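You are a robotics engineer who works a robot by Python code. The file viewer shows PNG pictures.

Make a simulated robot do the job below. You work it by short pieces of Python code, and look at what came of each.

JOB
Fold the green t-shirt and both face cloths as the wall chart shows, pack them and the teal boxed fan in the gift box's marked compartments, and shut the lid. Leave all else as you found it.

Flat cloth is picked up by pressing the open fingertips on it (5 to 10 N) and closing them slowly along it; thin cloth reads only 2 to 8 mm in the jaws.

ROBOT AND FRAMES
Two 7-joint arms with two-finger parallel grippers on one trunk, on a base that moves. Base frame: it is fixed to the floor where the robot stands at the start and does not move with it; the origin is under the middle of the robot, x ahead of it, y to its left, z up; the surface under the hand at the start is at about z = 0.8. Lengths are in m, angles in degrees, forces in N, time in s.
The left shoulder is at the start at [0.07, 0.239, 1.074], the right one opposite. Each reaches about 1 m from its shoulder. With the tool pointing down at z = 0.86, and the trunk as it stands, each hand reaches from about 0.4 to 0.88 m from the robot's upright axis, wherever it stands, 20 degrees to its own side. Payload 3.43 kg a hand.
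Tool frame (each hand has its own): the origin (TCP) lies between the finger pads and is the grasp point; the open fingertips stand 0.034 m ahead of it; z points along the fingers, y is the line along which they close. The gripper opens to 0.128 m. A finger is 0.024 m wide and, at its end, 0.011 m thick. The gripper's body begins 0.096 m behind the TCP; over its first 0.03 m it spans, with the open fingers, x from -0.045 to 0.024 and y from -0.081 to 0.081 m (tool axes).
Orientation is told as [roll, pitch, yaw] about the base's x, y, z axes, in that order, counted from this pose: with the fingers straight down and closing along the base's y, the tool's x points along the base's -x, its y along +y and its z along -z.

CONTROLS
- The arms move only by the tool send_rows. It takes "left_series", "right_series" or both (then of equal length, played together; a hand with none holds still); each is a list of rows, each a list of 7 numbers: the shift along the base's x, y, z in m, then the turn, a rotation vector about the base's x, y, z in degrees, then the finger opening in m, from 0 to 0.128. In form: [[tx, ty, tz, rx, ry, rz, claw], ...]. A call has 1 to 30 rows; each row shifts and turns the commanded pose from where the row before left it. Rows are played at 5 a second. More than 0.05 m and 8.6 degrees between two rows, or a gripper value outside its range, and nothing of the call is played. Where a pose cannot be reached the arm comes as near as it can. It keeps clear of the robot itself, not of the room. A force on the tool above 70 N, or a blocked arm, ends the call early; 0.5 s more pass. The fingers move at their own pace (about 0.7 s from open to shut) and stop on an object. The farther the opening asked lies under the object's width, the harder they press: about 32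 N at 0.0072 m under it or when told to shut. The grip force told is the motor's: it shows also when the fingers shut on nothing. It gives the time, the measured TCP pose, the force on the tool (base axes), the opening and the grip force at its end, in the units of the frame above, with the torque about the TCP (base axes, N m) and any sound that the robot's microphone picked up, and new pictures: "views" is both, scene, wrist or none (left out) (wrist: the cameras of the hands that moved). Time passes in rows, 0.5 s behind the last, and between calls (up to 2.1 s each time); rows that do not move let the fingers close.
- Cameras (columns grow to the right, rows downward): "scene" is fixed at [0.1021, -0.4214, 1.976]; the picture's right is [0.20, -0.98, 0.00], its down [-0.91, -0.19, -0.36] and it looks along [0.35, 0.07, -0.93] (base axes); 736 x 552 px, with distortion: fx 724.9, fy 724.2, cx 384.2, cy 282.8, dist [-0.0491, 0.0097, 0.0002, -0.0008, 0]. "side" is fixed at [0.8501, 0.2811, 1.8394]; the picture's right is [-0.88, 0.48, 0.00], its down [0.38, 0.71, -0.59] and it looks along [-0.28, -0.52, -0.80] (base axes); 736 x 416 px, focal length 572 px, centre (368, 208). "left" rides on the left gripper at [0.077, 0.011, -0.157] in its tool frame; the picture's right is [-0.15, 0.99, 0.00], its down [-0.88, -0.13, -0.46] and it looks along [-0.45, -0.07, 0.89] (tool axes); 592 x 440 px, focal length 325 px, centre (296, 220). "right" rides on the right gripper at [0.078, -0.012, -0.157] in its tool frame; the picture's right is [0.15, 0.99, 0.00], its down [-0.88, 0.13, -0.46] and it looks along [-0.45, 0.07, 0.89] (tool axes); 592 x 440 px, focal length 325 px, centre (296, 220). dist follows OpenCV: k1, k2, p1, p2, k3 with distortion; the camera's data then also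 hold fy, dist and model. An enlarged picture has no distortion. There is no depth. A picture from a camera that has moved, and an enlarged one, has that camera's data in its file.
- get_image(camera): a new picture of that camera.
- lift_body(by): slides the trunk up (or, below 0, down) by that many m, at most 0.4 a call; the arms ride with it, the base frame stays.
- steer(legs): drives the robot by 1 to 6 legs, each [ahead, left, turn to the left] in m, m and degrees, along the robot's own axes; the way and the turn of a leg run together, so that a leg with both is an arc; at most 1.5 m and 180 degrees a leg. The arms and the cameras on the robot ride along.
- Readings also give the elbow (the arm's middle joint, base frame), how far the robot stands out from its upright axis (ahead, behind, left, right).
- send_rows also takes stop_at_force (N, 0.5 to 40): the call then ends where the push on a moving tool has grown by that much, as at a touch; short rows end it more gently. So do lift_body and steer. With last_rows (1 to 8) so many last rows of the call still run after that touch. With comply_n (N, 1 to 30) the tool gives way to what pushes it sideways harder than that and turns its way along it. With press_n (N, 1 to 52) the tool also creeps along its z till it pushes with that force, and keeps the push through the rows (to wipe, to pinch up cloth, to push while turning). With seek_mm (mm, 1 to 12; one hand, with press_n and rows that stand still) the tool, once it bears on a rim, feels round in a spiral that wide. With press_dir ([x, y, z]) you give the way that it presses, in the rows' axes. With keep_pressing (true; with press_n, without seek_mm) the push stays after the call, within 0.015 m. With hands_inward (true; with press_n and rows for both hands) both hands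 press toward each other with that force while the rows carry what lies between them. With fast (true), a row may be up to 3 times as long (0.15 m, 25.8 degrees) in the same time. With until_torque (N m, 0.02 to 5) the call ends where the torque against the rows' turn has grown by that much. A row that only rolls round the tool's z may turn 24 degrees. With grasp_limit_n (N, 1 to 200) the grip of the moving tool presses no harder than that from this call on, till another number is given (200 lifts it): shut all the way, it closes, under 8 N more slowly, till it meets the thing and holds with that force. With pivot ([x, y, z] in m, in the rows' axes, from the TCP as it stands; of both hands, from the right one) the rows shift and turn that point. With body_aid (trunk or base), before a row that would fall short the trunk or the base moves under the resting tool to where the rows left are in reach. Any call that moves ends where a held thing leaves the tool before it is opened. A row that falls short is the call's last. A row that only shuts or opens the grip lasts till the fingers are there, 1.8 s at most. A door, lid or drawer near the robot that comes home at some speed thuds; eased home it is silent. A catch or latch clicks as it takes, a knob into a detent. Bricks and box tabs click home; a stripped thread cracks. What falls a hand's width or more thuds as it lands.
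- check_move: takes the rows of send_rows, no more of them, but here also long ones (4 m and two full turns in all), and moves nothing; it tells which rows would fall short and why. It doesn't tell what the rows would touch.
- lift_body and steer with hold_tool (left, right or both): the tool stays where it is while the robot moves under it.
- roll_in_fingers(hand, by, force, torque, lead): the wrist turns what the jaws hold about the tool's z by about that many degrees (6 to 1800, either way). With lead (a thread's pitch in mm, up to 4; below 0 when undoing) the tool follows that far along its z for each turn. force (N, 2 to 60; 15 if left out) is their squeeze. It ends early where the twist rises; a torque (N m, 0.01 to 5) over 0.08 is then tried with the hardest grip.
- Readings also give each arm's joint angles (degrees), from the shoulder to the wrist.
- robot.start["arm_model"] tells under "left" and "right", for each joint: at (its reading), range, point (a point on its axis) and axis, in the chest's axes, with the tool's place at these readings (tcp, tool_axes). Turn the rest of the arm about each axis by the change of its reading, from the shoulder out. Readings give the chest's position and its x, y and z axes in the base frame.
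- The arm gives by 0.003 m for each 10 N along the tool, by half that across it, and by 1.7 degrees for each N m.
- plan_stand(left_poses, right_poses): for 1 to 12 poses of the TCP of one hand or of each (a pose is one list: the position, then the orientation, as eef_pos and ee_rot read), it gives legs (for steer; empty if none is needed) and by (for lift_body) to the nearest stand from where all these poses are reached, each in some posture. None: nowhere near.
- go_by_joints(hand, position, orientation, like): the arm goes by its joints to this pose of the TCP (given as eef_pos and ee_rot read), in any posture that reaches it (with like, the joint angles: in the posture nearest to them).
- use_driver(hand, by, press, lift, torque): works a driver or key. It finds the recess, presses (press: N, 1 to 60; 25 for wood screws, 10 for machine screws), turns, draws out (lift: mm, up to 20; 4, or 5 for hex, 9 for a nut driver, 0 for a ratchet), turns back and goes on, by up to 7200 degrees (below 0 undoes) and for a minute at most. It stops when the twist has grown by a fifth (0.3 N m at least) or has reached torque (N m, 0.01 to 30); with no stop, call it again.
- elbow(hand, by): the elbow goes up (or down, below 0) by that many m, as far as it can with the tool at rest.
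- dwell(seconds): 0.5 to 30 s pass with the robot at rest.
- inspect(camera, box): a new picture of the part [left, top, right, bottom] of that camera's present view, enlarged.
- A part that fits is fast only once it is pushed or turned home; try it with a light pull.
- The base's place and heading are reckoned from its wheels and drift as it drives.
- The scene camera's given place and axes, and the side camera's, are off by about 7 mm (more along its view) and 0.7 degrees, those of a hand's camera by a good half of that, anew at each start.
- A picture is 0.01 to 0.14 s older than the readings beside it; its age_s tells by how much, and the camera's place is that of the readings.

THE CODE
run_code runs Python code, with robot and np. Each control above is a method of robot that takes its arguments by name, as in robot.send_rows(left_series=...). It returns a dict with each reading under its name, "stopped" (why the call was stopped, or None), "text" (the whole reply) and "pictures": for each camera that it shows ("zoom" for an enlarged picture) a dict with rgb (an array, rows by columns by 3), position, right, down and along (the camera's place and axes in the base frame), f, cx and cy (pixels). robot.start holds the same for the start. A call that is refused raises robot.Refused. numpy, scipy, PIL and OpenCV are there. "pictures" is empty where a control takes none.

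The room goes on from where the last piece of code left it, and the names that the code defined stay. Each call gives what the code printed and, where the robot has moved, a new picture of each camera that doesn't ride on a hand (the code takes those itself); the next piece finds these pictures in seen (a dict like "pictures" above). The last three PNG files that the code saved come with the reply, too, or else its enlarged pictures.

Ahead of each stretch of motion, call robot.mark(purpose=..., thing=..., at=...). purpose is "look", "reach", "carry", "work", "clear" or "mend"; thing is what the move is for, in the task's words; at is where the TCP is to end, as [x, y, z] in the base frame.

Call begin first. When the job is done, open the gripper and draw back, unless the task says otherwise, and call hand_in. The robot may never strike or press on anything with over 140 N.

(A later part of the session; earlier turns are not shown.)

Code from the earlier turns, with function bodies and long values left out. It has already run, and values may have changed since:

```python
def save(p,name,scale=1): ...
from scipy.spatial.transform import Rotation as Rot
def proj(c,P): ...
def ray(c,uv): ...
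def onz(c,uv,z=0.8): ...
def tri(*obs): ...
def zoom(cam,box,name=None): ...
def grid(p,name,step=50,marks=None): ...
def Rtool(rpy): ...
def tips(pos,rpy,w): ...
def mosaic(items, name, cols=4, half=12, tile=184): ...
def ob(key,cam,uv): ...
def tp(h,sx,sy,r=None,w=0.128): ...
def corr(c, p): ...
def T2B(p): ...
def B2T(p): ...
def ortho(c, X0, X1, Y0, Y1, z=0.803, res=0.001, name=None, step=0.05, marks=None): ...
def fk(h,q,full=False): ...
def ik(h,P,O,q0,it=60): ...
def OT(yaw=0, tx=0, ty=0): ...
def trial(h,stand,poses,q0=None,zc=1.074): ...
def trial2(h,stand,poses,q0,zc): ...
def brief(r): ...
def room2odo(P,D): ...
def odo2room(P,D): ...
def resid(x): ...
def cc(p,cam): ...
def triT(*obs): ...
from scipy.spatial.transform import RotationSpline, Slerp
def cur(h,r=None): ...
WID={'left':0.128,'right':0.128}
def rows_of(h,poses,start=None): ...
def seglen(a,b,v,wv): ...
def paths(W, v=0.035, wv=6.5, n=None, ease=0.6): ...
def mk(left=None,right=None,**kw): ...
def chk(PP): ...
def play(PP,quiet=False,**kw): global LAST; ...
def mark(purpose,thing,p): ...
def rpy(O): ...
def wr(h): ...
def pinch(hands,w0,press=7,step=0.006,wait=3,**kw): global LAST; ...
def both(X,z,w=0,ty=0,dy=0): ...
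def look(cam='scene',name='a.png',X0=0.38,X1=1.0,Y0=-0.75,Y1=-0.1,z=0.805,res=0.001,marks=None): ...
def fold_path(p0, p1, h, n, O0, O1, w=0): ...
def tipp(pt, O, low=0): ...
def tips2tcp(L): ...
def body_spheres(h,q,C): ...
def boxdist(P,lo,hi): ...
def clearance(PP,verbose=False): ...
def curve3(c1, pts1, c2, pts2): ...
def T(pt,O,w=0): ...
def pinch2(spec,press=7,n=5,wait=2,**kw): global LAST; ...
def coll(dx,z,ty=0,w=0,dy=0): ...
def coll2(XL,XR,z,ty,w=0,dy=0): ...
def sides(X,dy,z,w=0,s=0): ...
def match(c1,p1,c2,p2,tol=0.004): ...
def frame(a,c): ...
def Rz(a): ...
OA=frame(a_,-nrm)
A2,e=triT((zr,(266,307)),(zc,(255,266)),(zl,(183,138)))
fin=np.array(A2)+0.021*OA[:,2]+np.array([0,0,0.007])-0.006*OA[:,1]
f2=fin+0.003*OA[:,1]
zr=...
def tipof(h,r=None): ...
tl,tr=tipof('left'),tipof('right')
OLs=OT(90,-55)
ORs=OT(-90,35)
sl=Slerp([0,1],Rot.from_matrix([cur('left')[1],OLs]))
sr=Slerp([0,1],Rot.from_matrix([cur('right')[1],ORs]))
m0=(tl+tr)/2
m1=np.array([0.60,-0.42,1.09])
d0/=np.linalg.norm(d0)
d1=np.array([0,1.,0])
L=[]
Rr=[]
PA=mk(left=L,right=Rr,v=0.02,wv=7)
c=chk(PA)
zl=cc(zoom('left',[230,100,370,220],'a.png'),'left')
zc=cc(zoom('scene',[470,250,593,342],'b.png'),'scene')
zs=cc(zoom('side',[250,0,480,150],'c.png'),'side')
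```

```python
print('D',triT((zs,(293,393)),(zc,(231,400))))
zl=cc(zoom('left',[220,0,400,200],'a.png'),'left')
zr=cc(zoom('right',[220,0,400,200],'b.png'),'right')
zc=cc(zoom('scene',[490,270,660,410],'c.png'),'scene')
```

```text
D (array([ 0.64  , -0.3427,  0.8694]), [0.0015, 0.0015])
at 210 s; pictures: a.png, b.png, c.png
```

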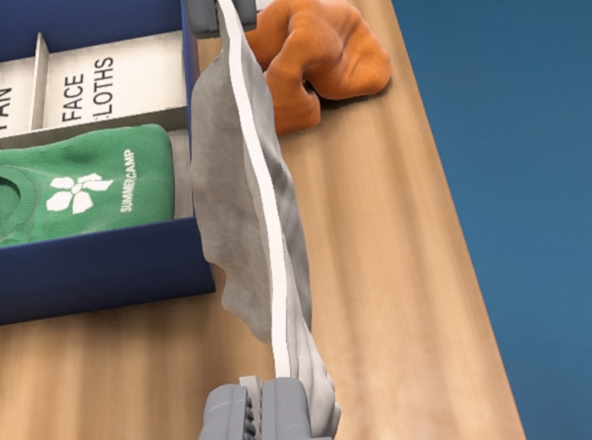

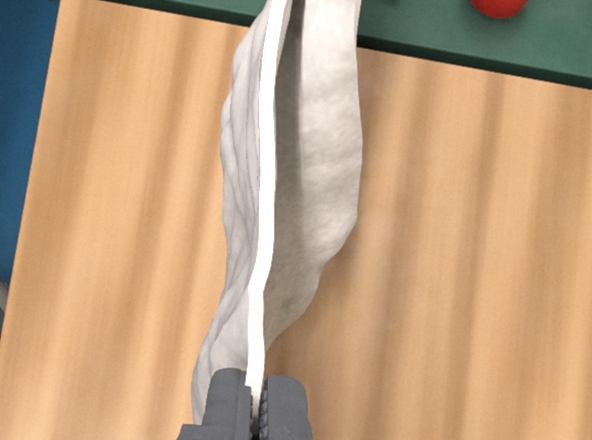

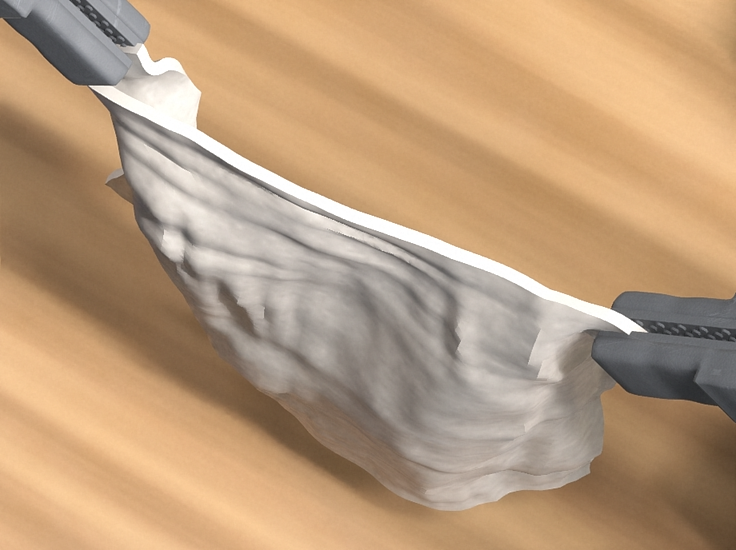

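```python
def roll(O,a): return O@Rot.from_euler('z',-a,degrees=True).as_matrix()   # + = anticlockwise seen from the wrist
def Ry(a): return Rot.from_euler('y',a,degrees=True).as_matrix()
def two(X,z,yl,yr,OL,OR,wl=0,wr_=0,dXl=0): return T([X+dXl,yl,z],OL,wl),T([X,yr,z],OR,wr_)
wp=[two(0.615,1.042,-0.325,-0.515,roll(OT(90,-53),15),OT(-90,33)),two(0.66,1.015,-0.323,-0.516,roll(OT(90,-50),30),OT(-90,30)),two(0.73,0.98,-0.321,-0.517,roll(OT(90,-47),45),OT(-90,28)),two(0.80,0.935,-0.320,-0.518,roll(OT(90,-45),55),OT(-90,26))]
PA=mk(left=[a for a,b in wp],right=[b for a,b in wp],v=0.018)
clearance(PA); chk(PA)
for yaw,rl in [(0,60),(0,80),(15,55),(15,70),(30,40),(30,55)]:
    OLf=Rz(yaw)@roll(OT(90,-45),rl)
    wq=[two(0.75,0.905,-0.32,-0.518,Slerp([0,1],Rot.from_matrix([wp[-1][0][1],OLf]))(0.5).as_matrix(),OT(-90,22,-22)),two(0.675,0.825,-0.32,-0.518,OLf,OT(-90,18,-45))]
    PB=paths({'left':[PA['left'][-1]]+[a for a,b in wq],'right':[PA['right'][-1]]+[b for a,b in wq]},v=0.018)
    print(yaw,rl,np.round(OLf.T,2).tolist()); clearance({h:PA[h]+PB[h] for h in PA}); chk({h:PA[h]+PB[h] for h in PA})
```

```text
{} end q [  96.   39. -113.   83.  143.  -48.  162.] [  99.   32. -109.   84.  -61.   57.  -48.]
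16 rows: every row is in reach
0 60 [[0.87, -0.35, 0.35], [-0.5, -0.61, 0.61], [0.0, -0.71, -0.71]]
{'bottles left': (0.019, 24), '-ikerr right': (-0.022, 27)} end q [  91.   46. -124.  104.  134.  -27.  169.] [  36.   38.  -61.  133. -162.   79.  -16.]
28 rows: right hand would fall short: row 27, 28 (row 27: joint 5 at its end (1 is at the shoulder); short by 0.005 m and 1.0 degrees; another posture of the arm reaches the last pose; with body_aid the robot looks for a place from which the rows are in reach)
0 80 [[0.98, -0.12, 0.12], [-0.17, -0.7, 0.7], [0.0, -0.71, -0.71]]
{'table left': (0.058, 27), 'bottles left': (0.019, 24), '-ikerr right': (-0.022, 27)} end q [ 100.   41. -137.  104.  157.  -22.  170.] [  36.   38.  -61.  133. -162.   79.  -16.]
28 rows: right hand would fall short: row 27, 28 (row 27: joint 5 at its end (1 is at the shoulder); short by 0.005 m and 1.0 degrees; another posture of the arm reaches the last pose; with body_aid the robot looks for a place from which the rows are in reach)
15 55 [[0.9, -0.18, 0.41], [-0.4, -0.71, 0.58], [0.18, -0.68, -0.71]]
{'bottles left': (0.024, 23), '-ikerr right': (-0.022, 27)} end q [ 102.   42. -142.  113.  142.   -3.  170.] [  36.   38.  -61.  133. -162.   79.  -16.]
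28 rows: right hand would fall short: row 27, 28 (row 27: joint 5 at its end (1 is at the shoulder); short by 0.005 m and 1.0 degrees; another posture of the arm reaches the last pose; with body_aid the robot looks for a place from which the rows are in reach)
15 70 [[0.97, 0.01, 0.24], [-0.16, -0.73, 0.66], [0.18, -0.68, -0.71]]
{'table left': (0.059, 27), 'bottles left': (0.025, 22), '-ikerr right': (-0.022, 27)} end q [ 103.   41. -143.  113.  158.   -3.  170.] [  36.   38.  -61.  133. -162.   79.  -16.]
28 rows: right hand would fall short: row 27, 28 (row 27: joint 5 at its end (1 is at the shoulder); short by 0.005 m and 1.0 degrees; another posture of the arm reaches the last pose; with body_aid the robot looks for a place from which the rows are in reach)
30 40 [[0.83, -0.15, 0.54], [-0.44, -0.78, 0.45], [0.35, -0.61, -0.71]]
{'-ikerr left': (-0.016, 26), 'bottles left': (0.035, 23), '-ikerr right': (-0.022, 27)} end q [ 103.   41. -145.  121.  162.   16.  145.] [  36.   38.  -61.  133. -162.   79.  -16.]
28 rows: right hand would fall short: row 27, 28 (row 27: joint 5 at its end (1 is at the shoulder); short by 0.005 m and 1.0 degrees; another posture of the arm reaches the last pose; with body_aid the robot looks for a place from which the rows are in reach)
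30 55 [[0.91, 0.06, 0.41], [-0.21, -0.79, 0.58], [0.35, -0.61, -0.71]]
{'-ikerr left': (-0.016, 26), 'table left': (0.058, 27), 'bottles left': (0.035, 22), '-ikerr right': (-0.022, 27)} end q [ 103.   41. -145.  121.  162.   16.  160.] [  36.   38.  -61.  133. -162.   79.  -16.]
28 rows: right hand would fall short: row 27, 28 (row 27: joint 5 at its end (1 is at the shoulder); short by 0.005 m and 1.0 degrees; another posture of the arm reaches the last pose; with body_aid the robot looks for a place from which the rows are in reach)
at 210 s; pictures: scene, side
```

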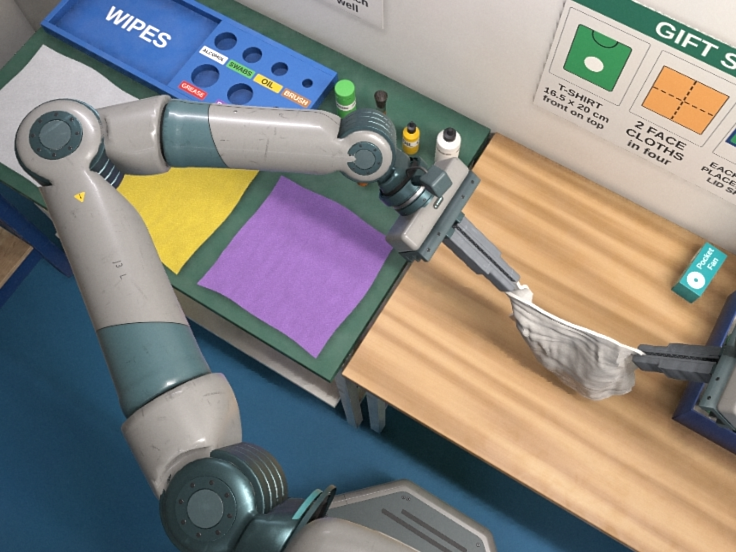

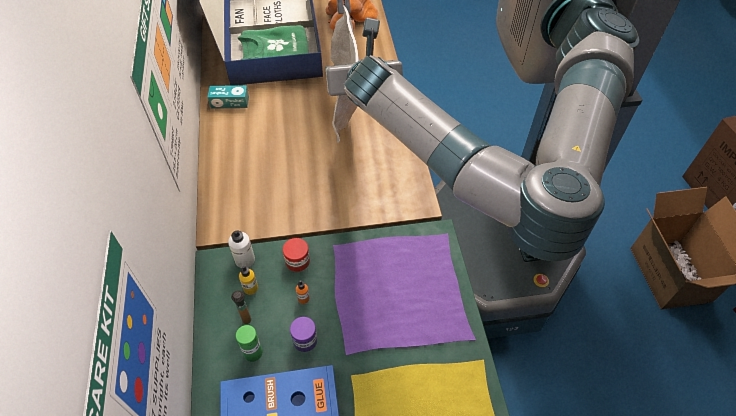

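```python
mark('work','white face cloth',PA['right'][-1][0])
r=play(PA)
zc=look('scene','a.png',0.52,0.92,-0.62,-0.22,res=0.0006,z=0.805)
save(wr('right'),'b.png'); save(wr('left'),'c.png')
```

```text
t 213.4 stopped None
left T [ 0.8001 -0.2964  0.9596] rot [39.1, 24.1, 133.6] F [0.2, 1.0, -0.9] w 0.0026 g 19.4 q [96.8, 39.7, -113.4, 83.8, 142.6, -47.8, 162.2] elb [0.53 0.06 1.23]
right T [ 0.7996 -0.5325  0.9654] rot [0.0, 26.2, -109.7] F [0.5, 0.4, -0.4] w 0.0029 g 19.4 q [99.8, 32.2, -110.2, 85.8, -61.0, 56.3, -47.0] elb [ 0.56 -0.87  1.26]
left joints allow a turn about the tool's z of: [350.0, -20.0]
right joints allow a turn about the tool's z of: [240.0, -130.0]
at 213 s; pictures: scene, side, a.png, b.png, c.png
```

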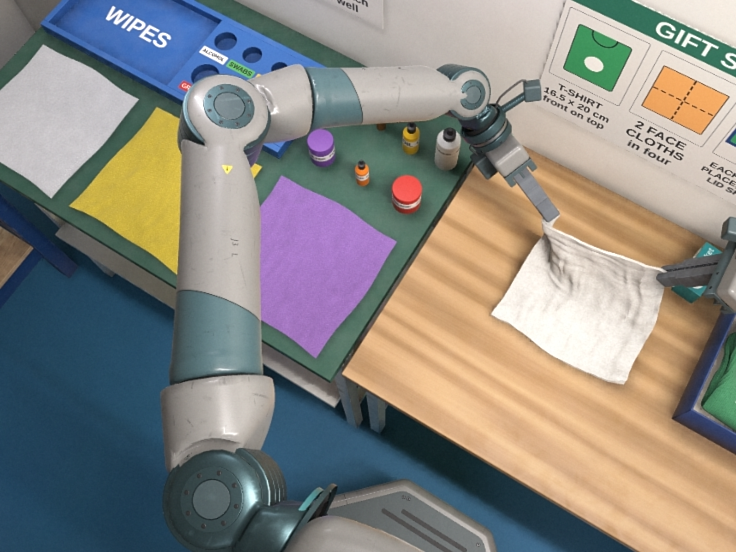

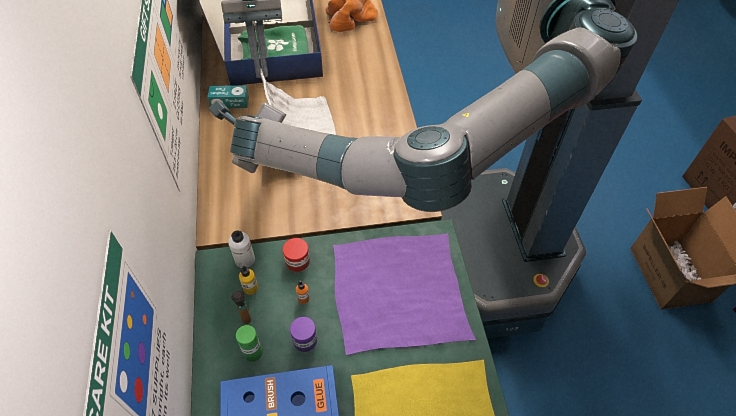

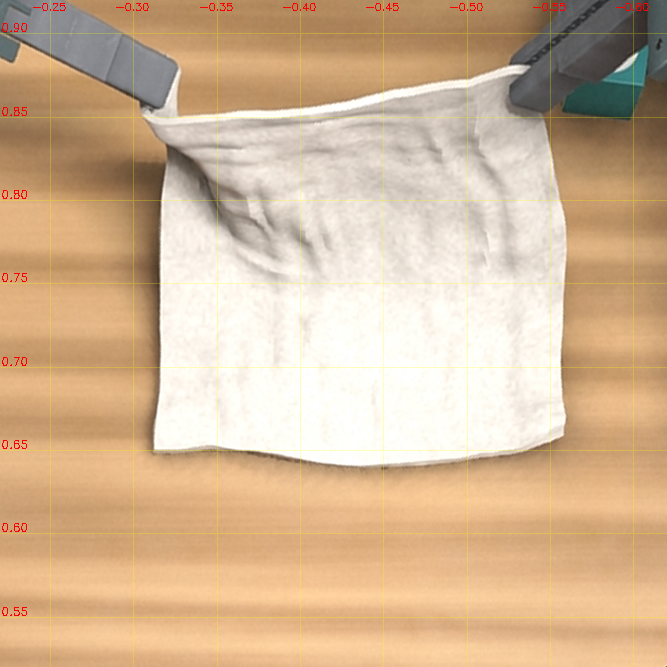

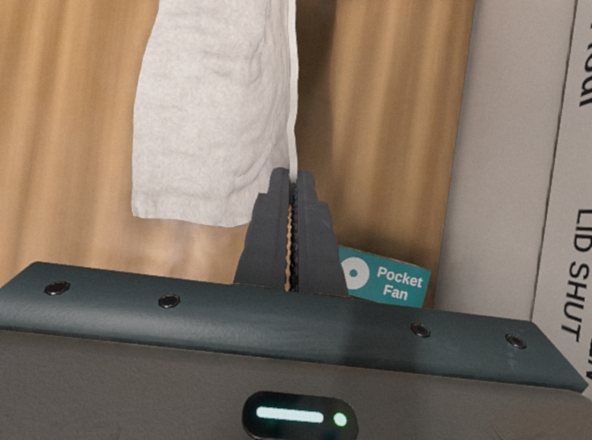

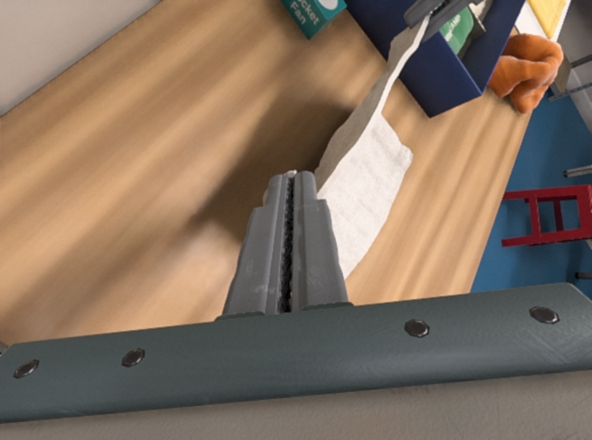

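```python
wq=[two(0.785,0.918,-0.328,-0.527,roll(OT(90,-45),60),OT(-90,25,-6)),two(0.742,0.90,-0.338,-0.539,roll(OT(90,-45),66),OT(-90,23,-16)),two(0.698,0.865,-0.346,-0.548,roll(OT(90,-45),72),OT(-90,22,-26)),two(0.668,0.824,-0.349,-0.552,roll(OT(90,-45),76),OT(-90,22,-33))]
PA=mk(left=[a for a,b in wq],right=[b for a,b in wq],v=0.015)
clearance(PA); c=chk(PA)
if 'every row' in c['text']:
    mark('work','white face cloth',PA['right'][-1][0])
    r=play(PA)
    zc=look('scene','a.png',0.55,0.85,-0.62,-0.25,res=0.0005,z=0.808)
    zoom('right',[140,0,460,240],'b.png'); zoom('left',[140,0,460,240],'c.png')
```

```text
{'table left': (0.057, 14), 'bottles left': (0.044, 9), 'box right': (0.049, 14)} end q [  99.   39. -137.  106.  155.  -18.  170.] [  86.   46. -120.  132. -158.   54.   24.]
15 rows: every row is in reach
t 216.9 stopped None
left T [ 0.668  -0.325   0.8483] rot [44.3, 9.8, 150.2] F [0.7, 0.8, -0.4] w 0.0026 g 19.1 q [99.0, 39.5, -135.2, 106.6, 151.2, -18.5, 173.4] elb [0.53 0.06 1.23]
right T [ 0.6506 -0.5646  0.8505] rot [34.3, 20.8, -103.5] F [0.8, 0.0, -0.1] w 0.0029 g 19.1 q [84.9, 46.5, -117.4, 132.8, -156.4, 54.9, 21.9] elb [ 0.5  -0.96  1.16]
left joints allow a turn about the tool's z of: [360.0, -10.0]
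right joints allow a turn about the tool's z of: [250.0, -210.0]
at 217 s; pictures: scene, side, a.png, b.png, c.png
```

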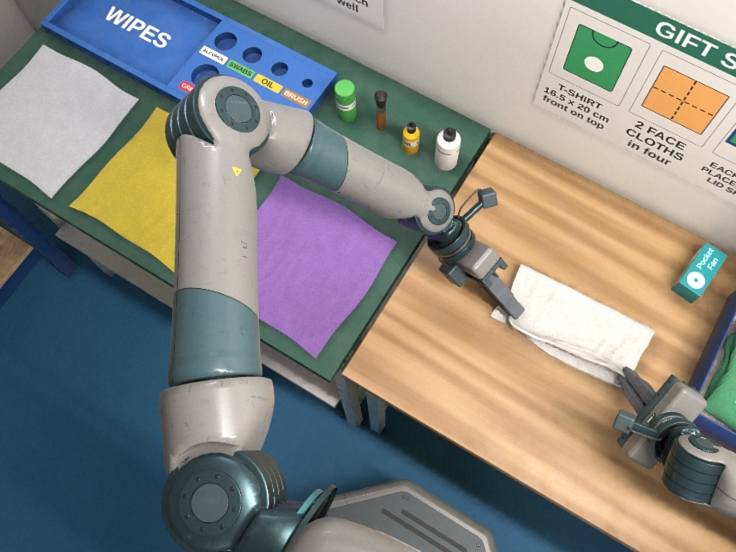

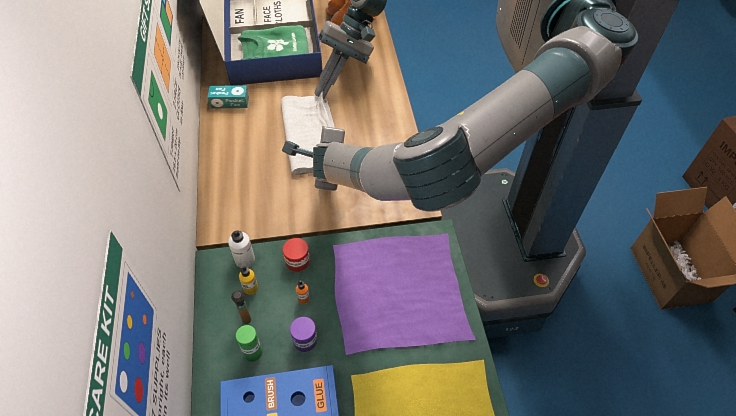

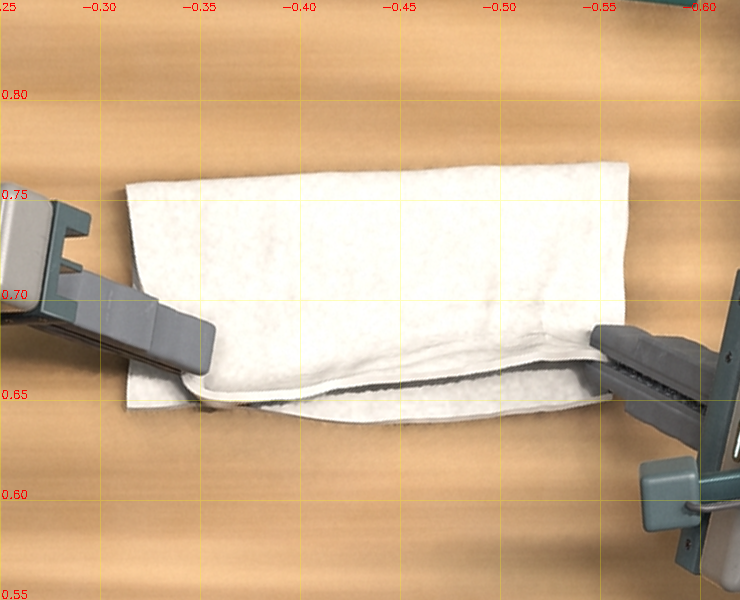

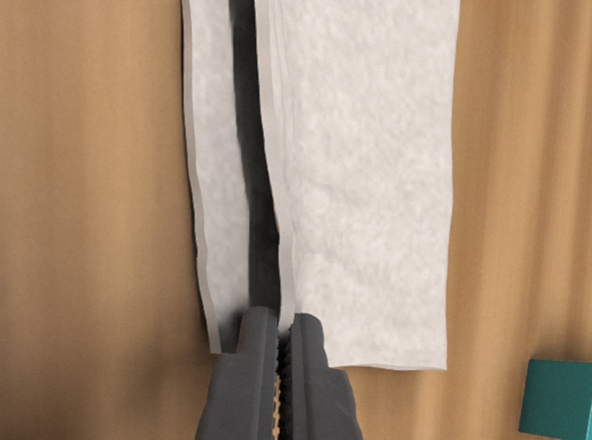

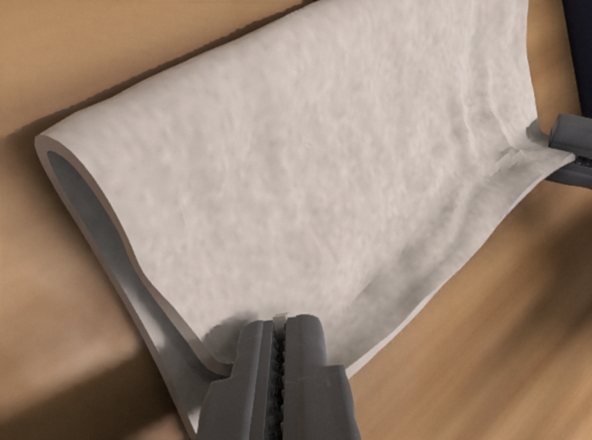

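```python
zoom('scene',[470,270,570,345],'a.png'); zoom('left',[200,130,380,265],'b.png'); save(wr('right'),'c.png')
```

```text
at 217 s; pictures: a.png, b.png, c.png
```

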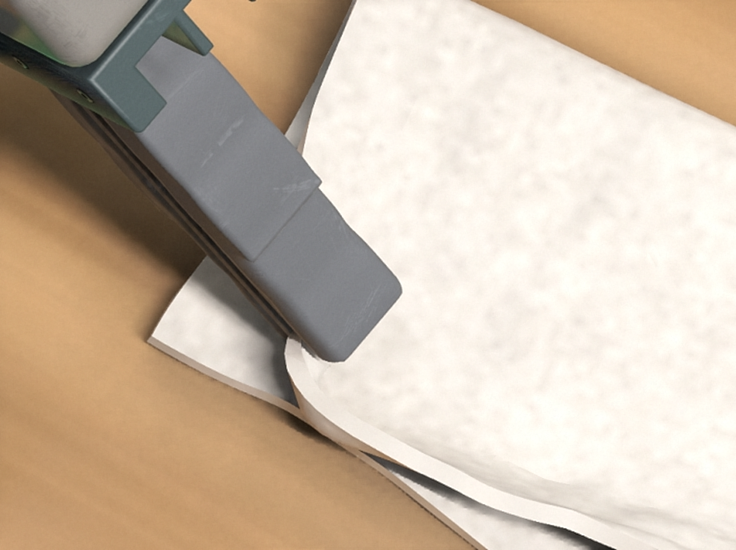

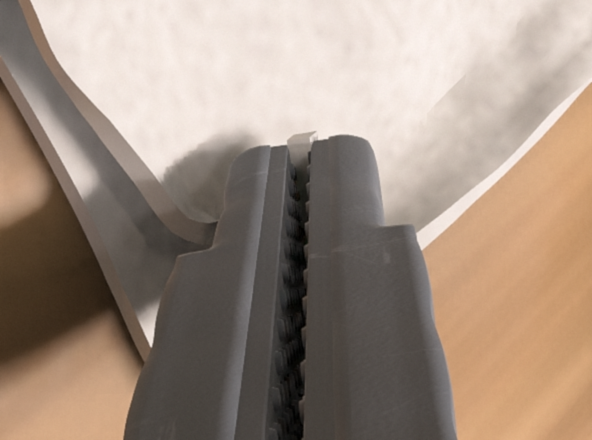

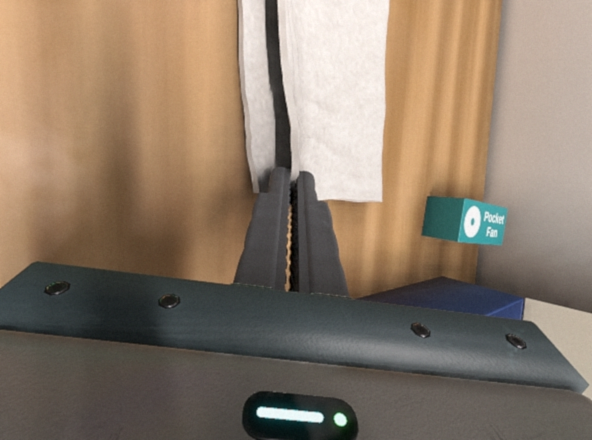

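```python
OLf=roll(OT(90,-45),74); ORf=OT(-90,22,-33); tl=np.array([0.668,-0.349,0.824]); tr=np.array([0.668,-0.552,0.824])
upL=OLf[:,1]*np.sign(OLf[2,1]); upR=ORf[:,1]*np.sign(ORf[2,1]); print(upL,upR)
seqL=[((-0.003,0.003,0.001),0.0),((-0.005,0.006,0.002),0.016),((-0.011,0.013,0.003),0.030),((-0.022,0.026,0.005),0.036),((-0.036,0.042,0.012),0.04),((-0.05,0.058,0.028),0.045)]
seqR=[((-0.002,0,-0.001),0.0),((-0.003,-0.001,-0.002),0.010),((-0.008,-0.004,-0.003),0.016),((-0.019,-0.011,-0.002),0.02),((-0.031,-0.018,0.006),0.022),((-0.04,-0.024,0.025),0.025)]
P2={'left':[T(tl+d+upL*w/2,OLf,w) for d,w in seqL],'right':[T(tr+d+upR*w/2,ORf,w) for d,w in seqR]}
P3=paths({'left':[P2['left'][-1],T([0.60,-0.27,0.92],roll(OT(90,-42),20),0.06),T([0.59,-0.24,0.96],roll(OT(90,-38),-20),0.07)],
          'right':[P2['right'][-1],T([0.65,-0.55,0.90],OT(-55,14,-18),0.035),T([0.70,-0.47,0.89],OT(-10,3,-3),0.04)]},v=0.03,wv=8,ease=0.3)
PA={h:P2[h]+P3[h] for h in P2}
clearance(PA); c=chk(PA)
if 'every row' in c['text']:
    mark('clear','white face cloth',P3['right'][-1][0])
    r=play(PA)
    zc=look('scene','a.png',0.55,0.85,-0.62,-0.25,res=0.0005,z=0.808)
    prc=wr('right'); save(prc,'b.png'); ortho(prc,0.55,0.85,-0.62,-0.25,res=0.0005,z=0.808,name='c.png')
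```

```text
[-0.2756 -0.6797  0.6797] [ 0.8407 -0.1062  0.5311]
{'table left': (0.058, 0), 'bottles left': (0.056, 0), 'box right': (0.049, 1)} end q [ 118.   62. -132.  125.  122.  -40.  109.] [ 112.   14. -129.  103.  -75.   51.  -93.]
20 rows: every row is in reach
t 221.6 stopped None
left T [ 0.5902 -0.2181  0.9868] rot [-14.5, 35.5, 45.8] F [0.8, 0.7, -1.5] w 0.0711 g 0.1 q [110.2, 64.8, -120.4, 125.0, 117.6, -45.4, 113.7] elb [0.39 0.18 1.26]
right T [ 0.6977 -0.4706  0.9236] rot [3.6, -2.4, -30.1] F [0.2, -0.2, -0.4] w 0.0389 g 0.1 q [107.7, 17.5, -121.3, 103.6, -80.9, 58.0, -89.7] elb [ 0.59 -0.77  1.31]
left joints allow a turn about the tool's z of: [290.0, -70.0]
right joints allow a turn about the tool's z of: [270.0, -80.0]
at 222 s; pictures: scene, side, a.png, b.png, c.png
```

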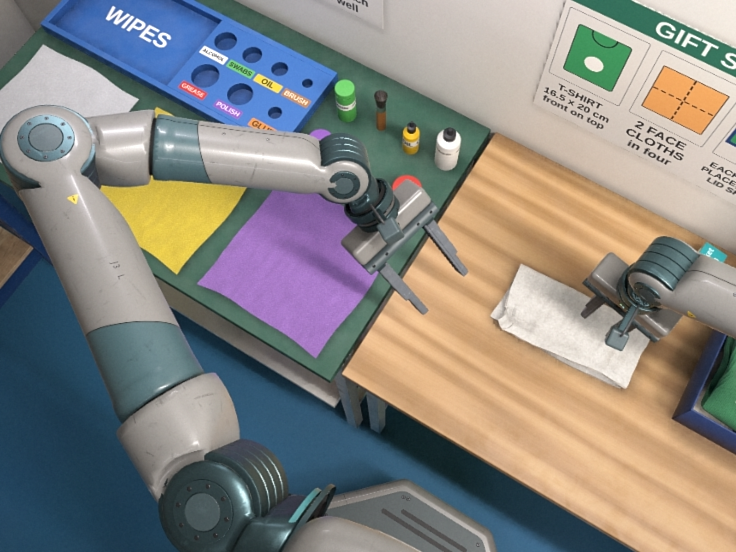

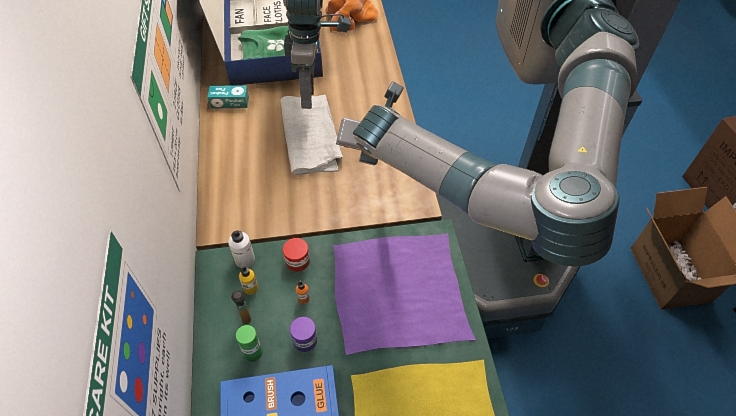

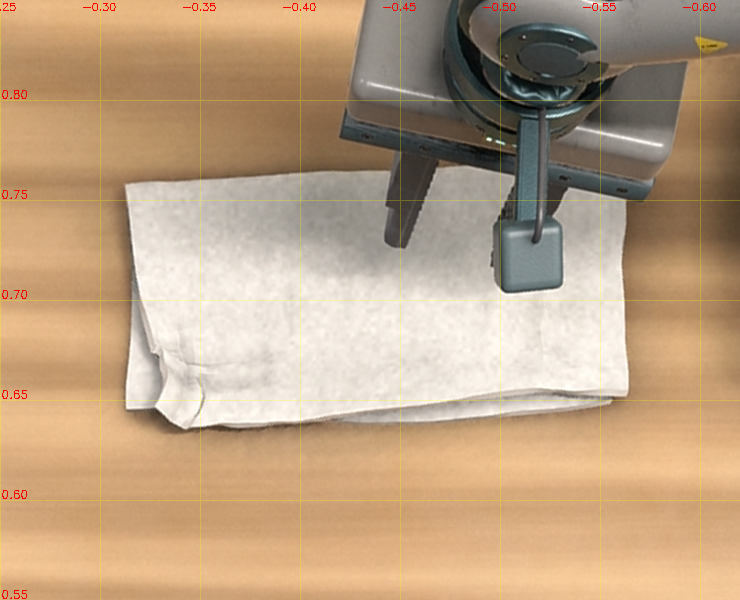

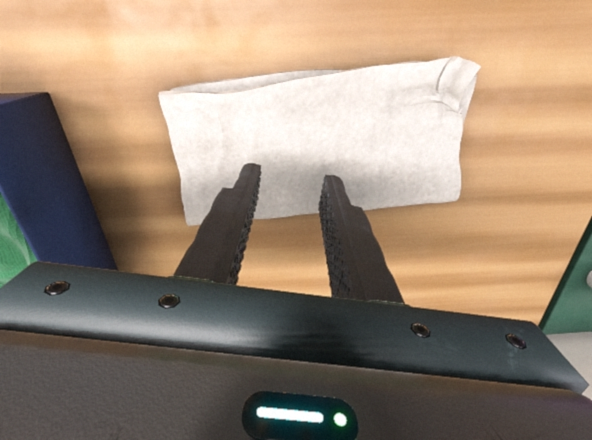

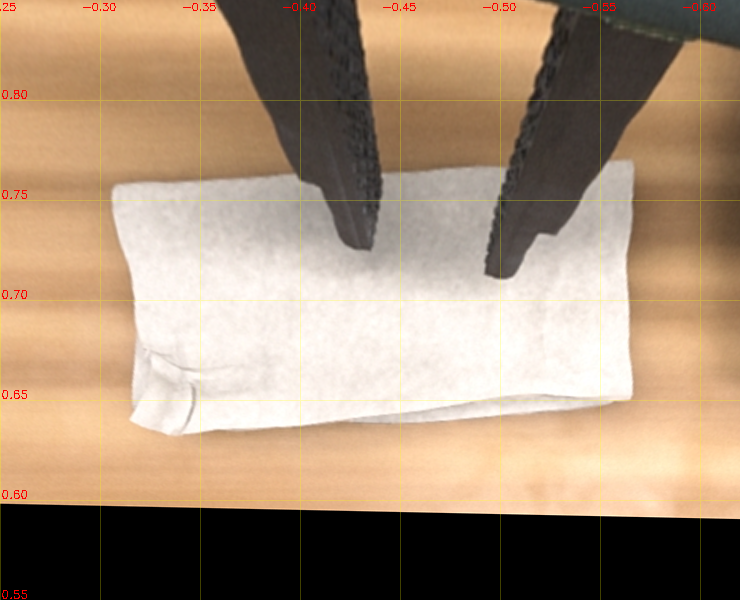

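```python
O=OT(2.5)
PA=mk(right=[T([0.701,-0.439,0.85],O,0.044),T([0.701,-0.438,0.812],O,0.044)],v=0.02)
mark('reach','white face cloth',PA['right'][-1][0])
r=play(PA,quiet=True)
r=robot.send_rows(right_series=[[0,0,0,0,0,0,0.044]]*3+[[0,0,0,0,0,0,w] for w in(0.038,0.032,0.026,0.020,0.014,0.0)],press_n=8,grasp_limit_n=25); LAST=r; WID['right']=0; brief(r)
zoom('right',[120,20,480,290],'b.png'); zc=look('scene','a.png',0.55,0.85,-0.62,-0.25,res=0.0005,z=0.808)
```

```text
t 226.5 stopped None
left T [ 0.5898 -0.2178  0.9867] rot [-14.5, 35.5, 45.9] F [0.4, 1.0, -0.8] w 0.0711 g 0.0 q [110.9, 64.6, -121.3, 125.0, 118.0, -45.0, 113.4] elb [0.39 0.18 1.26]
right T [ 0.7011 -0.4378  0.8408] rot [0.2, -0.1, -17.1] F [0.3, -0.1, 8.4] w 0.0092 g 20.3 q [99.1, 10.0, -123.4, 94.0, -82.2, 57.6, -103.3] elb [ 0.61 -0.72  1.25]
at 227 s; pictures: scene, side, b.png, a.png
```

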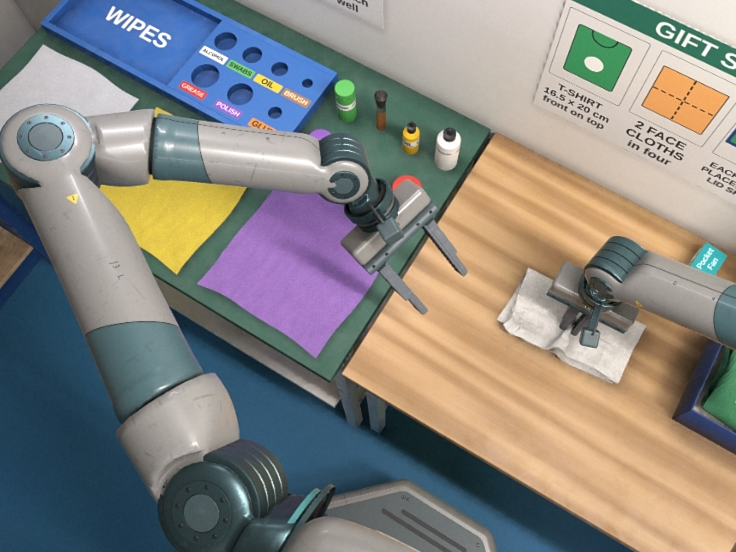

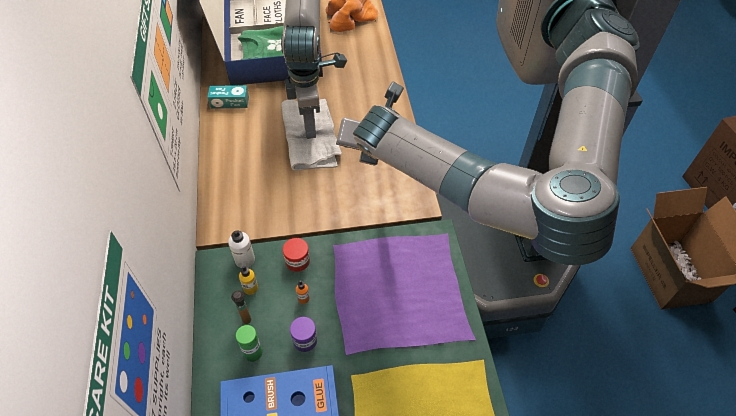

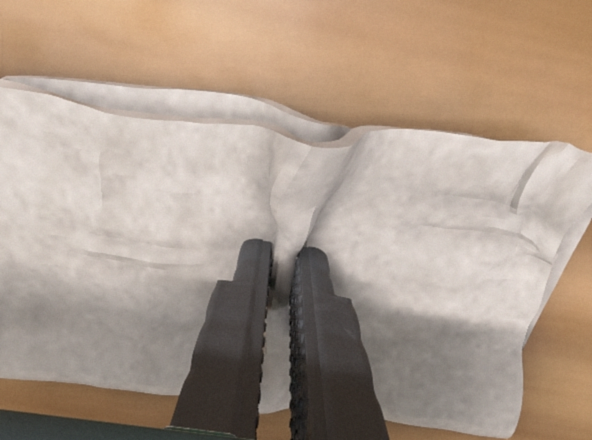

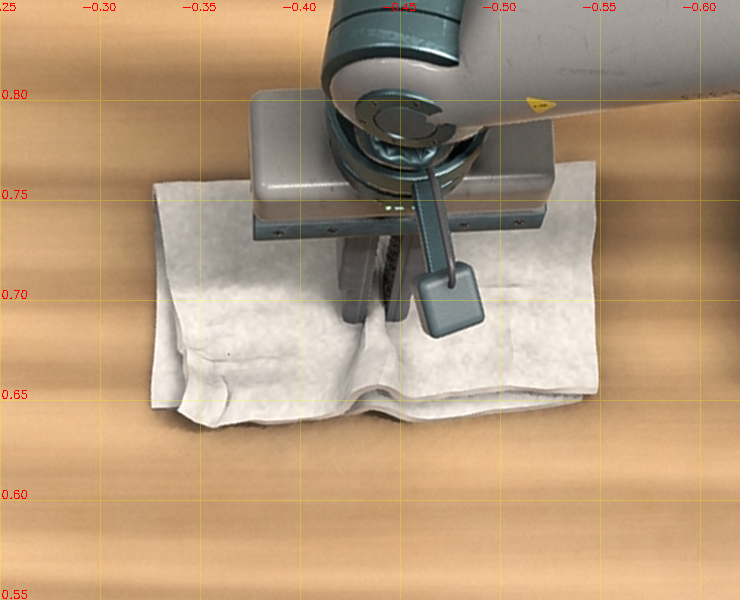

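```python
PA=mk(right=[T([0.701,-0.438,0.87],O),T([0.705,-0.45,0.955],O)],v=0.02)
mark('work','white face cloth',PA['right'][-1][0])
r=play(PA)
zl=cc(zoom('left',[150,0,592,330],'a.png'),'left'); zr=cc(zoom('right',[140,40,460,280],'b.png'),'right'); zs=cc(zoom('side',[240,30,400,130],'c.png'),'side')
```

```text
t 228.8 stopped None
left T [ 0.5902 -0.2179  0.9866] rot [-14.4, 35.5, 45.9] F [0.4, 1.3, -0.8] w 0.0711 g 0.0 q [110.9, 64.6, -121.4, 125.0, 118.0, -45.1, 113.4] elb [0.39 0.18 1.26]
right T [ 0.7043 -0.45    0.9853] rot [-0.2, 0.3, -17.1] F [0.8, 0.0, -0.7] w 0.0088 g 23.1 q [110.5, 14.5, -115.8, 97.3, -71.5, 68.4, -107.9] elb [ 0.59 -0.75  1.34]
right joints allow a turn about the tool's z of: [300.0, -60.0]
at 230 s; pictures: scene, side, a.png, b.png, c.png
```

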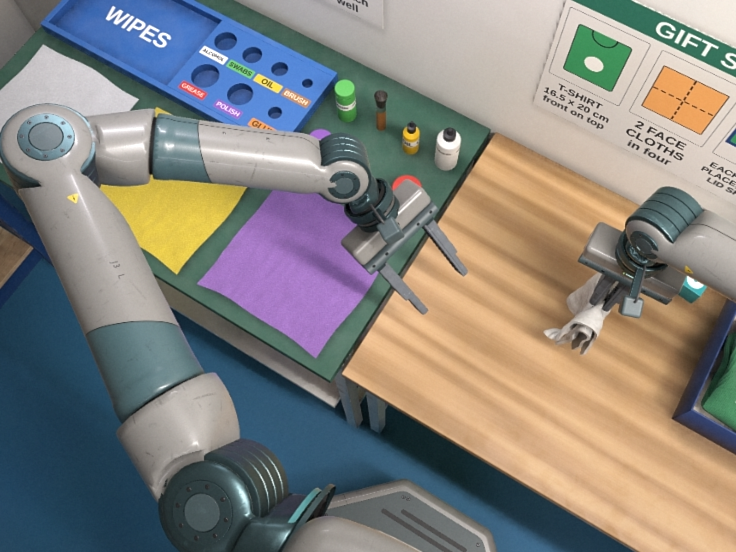

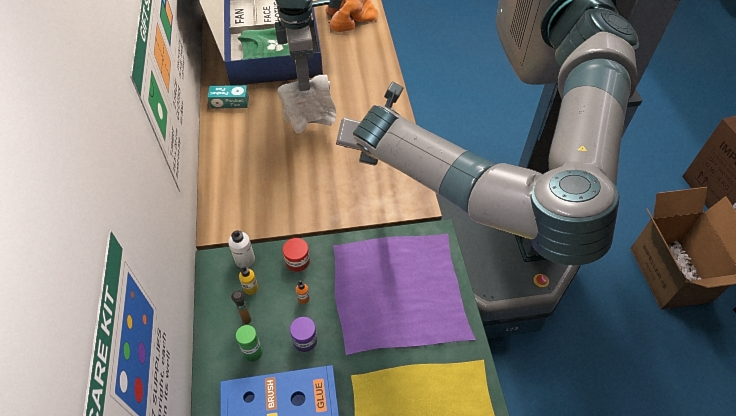

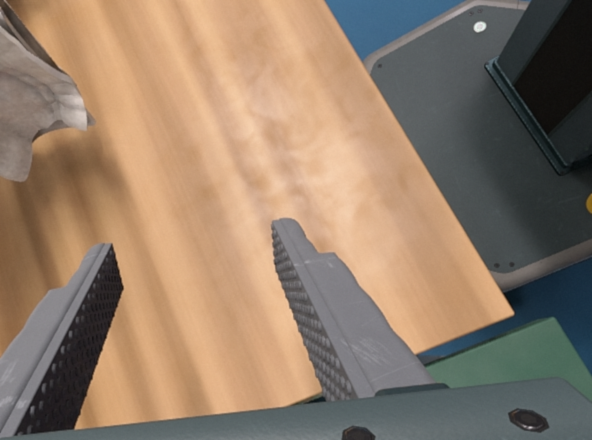

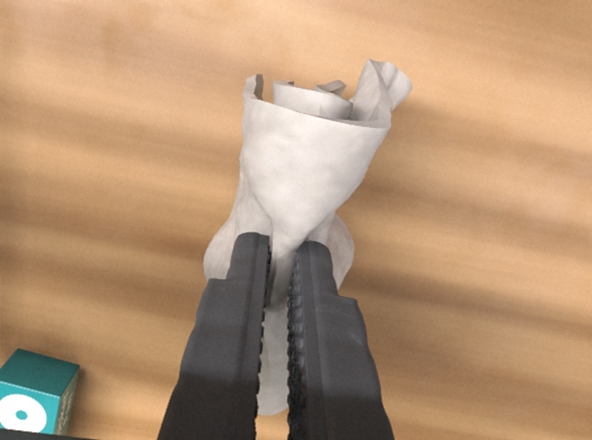

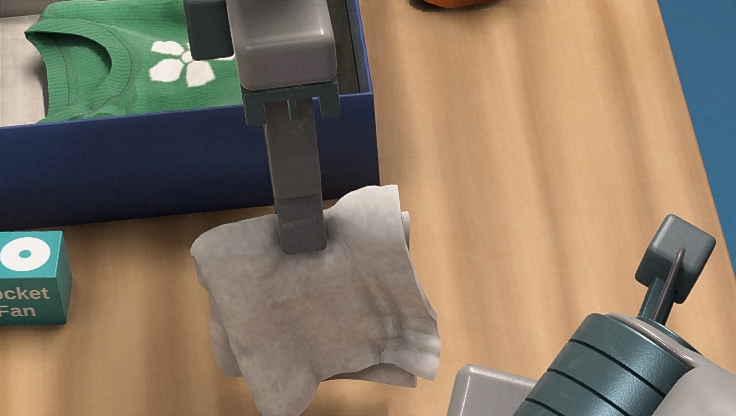

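```python
PA=mk(right=[T([0.715,-0.56,1.01],OT(-45)),T([0.73,-0.80,1.02],OT(-120)),T([0.735,-0.965,1.005],OT(-172)),T([0.735,-0.985,0.935],OT(-180,-6))],v=0.03,wv=8)
wq=[T([0.735,-0.972,0.914],OT(-180,-12)),T([0.735,-0.948,0.895],OT(-180,-20)),T([0.735,-0.924,0.864],OT(-180,-27)),T([0.735,-0.910,0.824],OT(-180,-32))]
PB=paths({'right':[PA['right'][-1]]+wq},v=0.013)
clearance({'right':PA['right']+PB['right']}); c=chk({'right':PA['right']+PB['right']})
if 'every row' in c['text']:
    mark('carry','white face cloth',wq[-1][0])
    r=play(PA)
    zr=cc(zoom('right',[80,0,512,320],'b.png'),'right'); zs=cc(zoom('side',[220,0,380,90],'c.png'),'side')
```

```text
{'box right': (0.004, 38)} end q [ 111.   65. -121.  125.  118.  -45.  113.] [ 107.   37. -145.   93.  -99.   71.   56.]
39 rows: every row is in reach
t 237.2 stopped None
left T [ 0.5902 -0.2193  0.9869] rot [-14.4, 35.5, 45.9] F [0.5, 1.3, -0.7] w 0.0711 g 0.0 q [110.9, 64.6, -121.3, 124.9, 118.1, -45.1, 113.3] elb [0.39 0.18 1.26]
right T [ 0.735  -0.9828  0.9687] rot [6.0, -0.4, 160.2] F [0.2, -0.1, -0.1] w 0.0073 g 24.5 q [112.0, 61.1, -123.6, 83.9, -83.6, 79.5, 19.7] elb [ 0.41 -1.03  1.27]
right joints allow a turn about the tool's z of: [150.0, -190.0]
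at 238 s; pictures: scene, side, b.png, c.png
```

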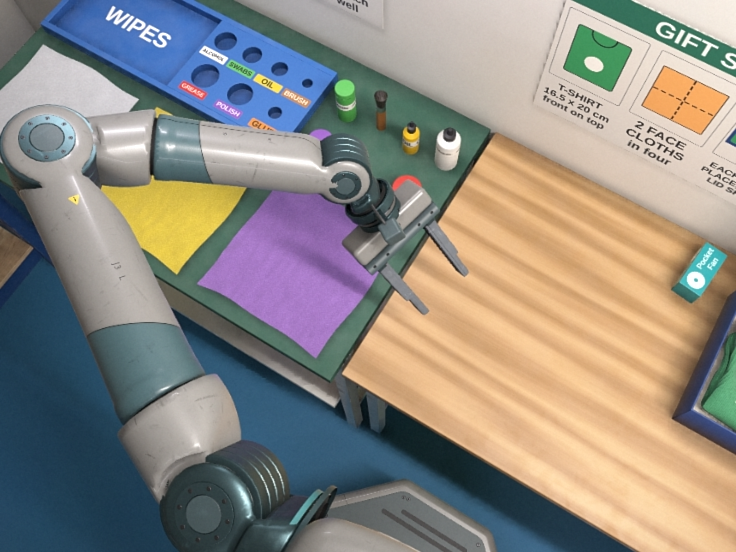

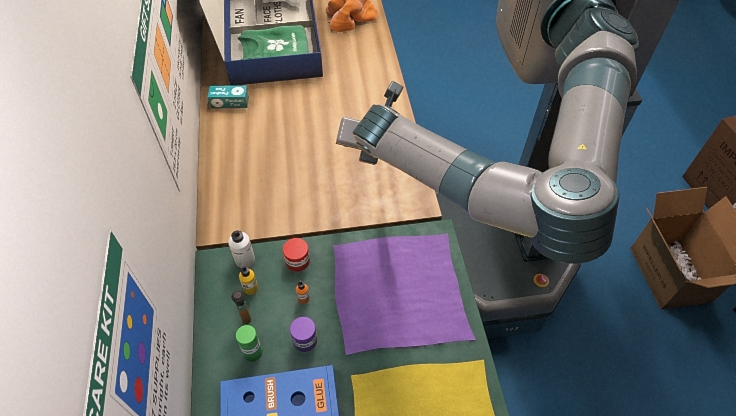

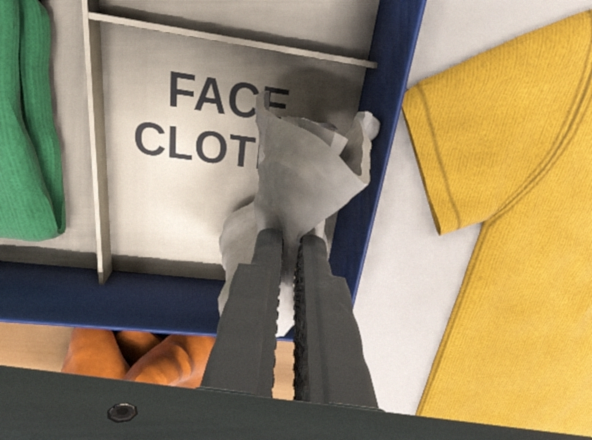

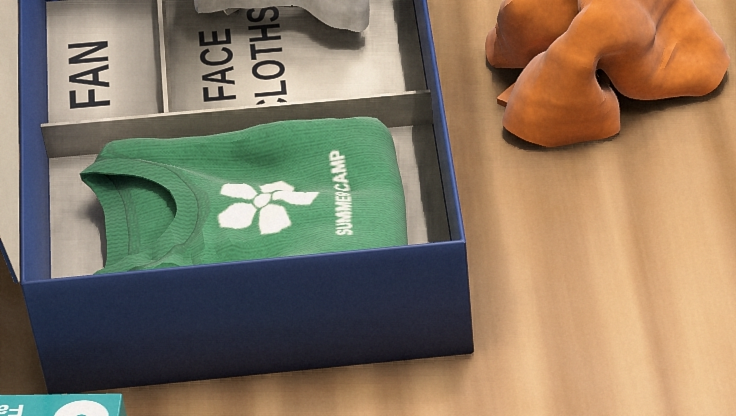

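```python
PB=mk(right=wq,v=0.012)
r=play(PB)
zr=cc(zoom('right',[40,0,552,330],'b.png'),'right'); zs=cc(zoom('side',[220,0,380,90],'c.png'),'side')
ortho(zr,0.63,0.85,-1.06,-0.84,res=0.0004,z=0.812,step=0.02,name='a.png')
```

```text
t 241.0 stopped None
left T [ 0.5899 -0.2184  0.9867] rot [-14.5, 35.5, 45.9] F [0.1, 1.0, -0.6] w 0.0711 g 0.1 q [110.9, 64.6, -121.4, 125.0, 118.0, -45.0, 113.3] elb [0.39 0.18 1.26]
right T [ 0.7362 -0.8905  0.8549] rot [31.9, 0.1, 160.0] F [1.7, 1.0, 2.0] w 0.007 g 23.5 q [96.6, 45.6, -124.2, 94.2, -108.5, 85.0, 53.5] elb [ 0.51 -0.96  1.22]
right joints allow a turn about the tool's z of: [120.0, -220.0]
at 241 s; pictures: scene, side, b.png, c.png, a.png
```

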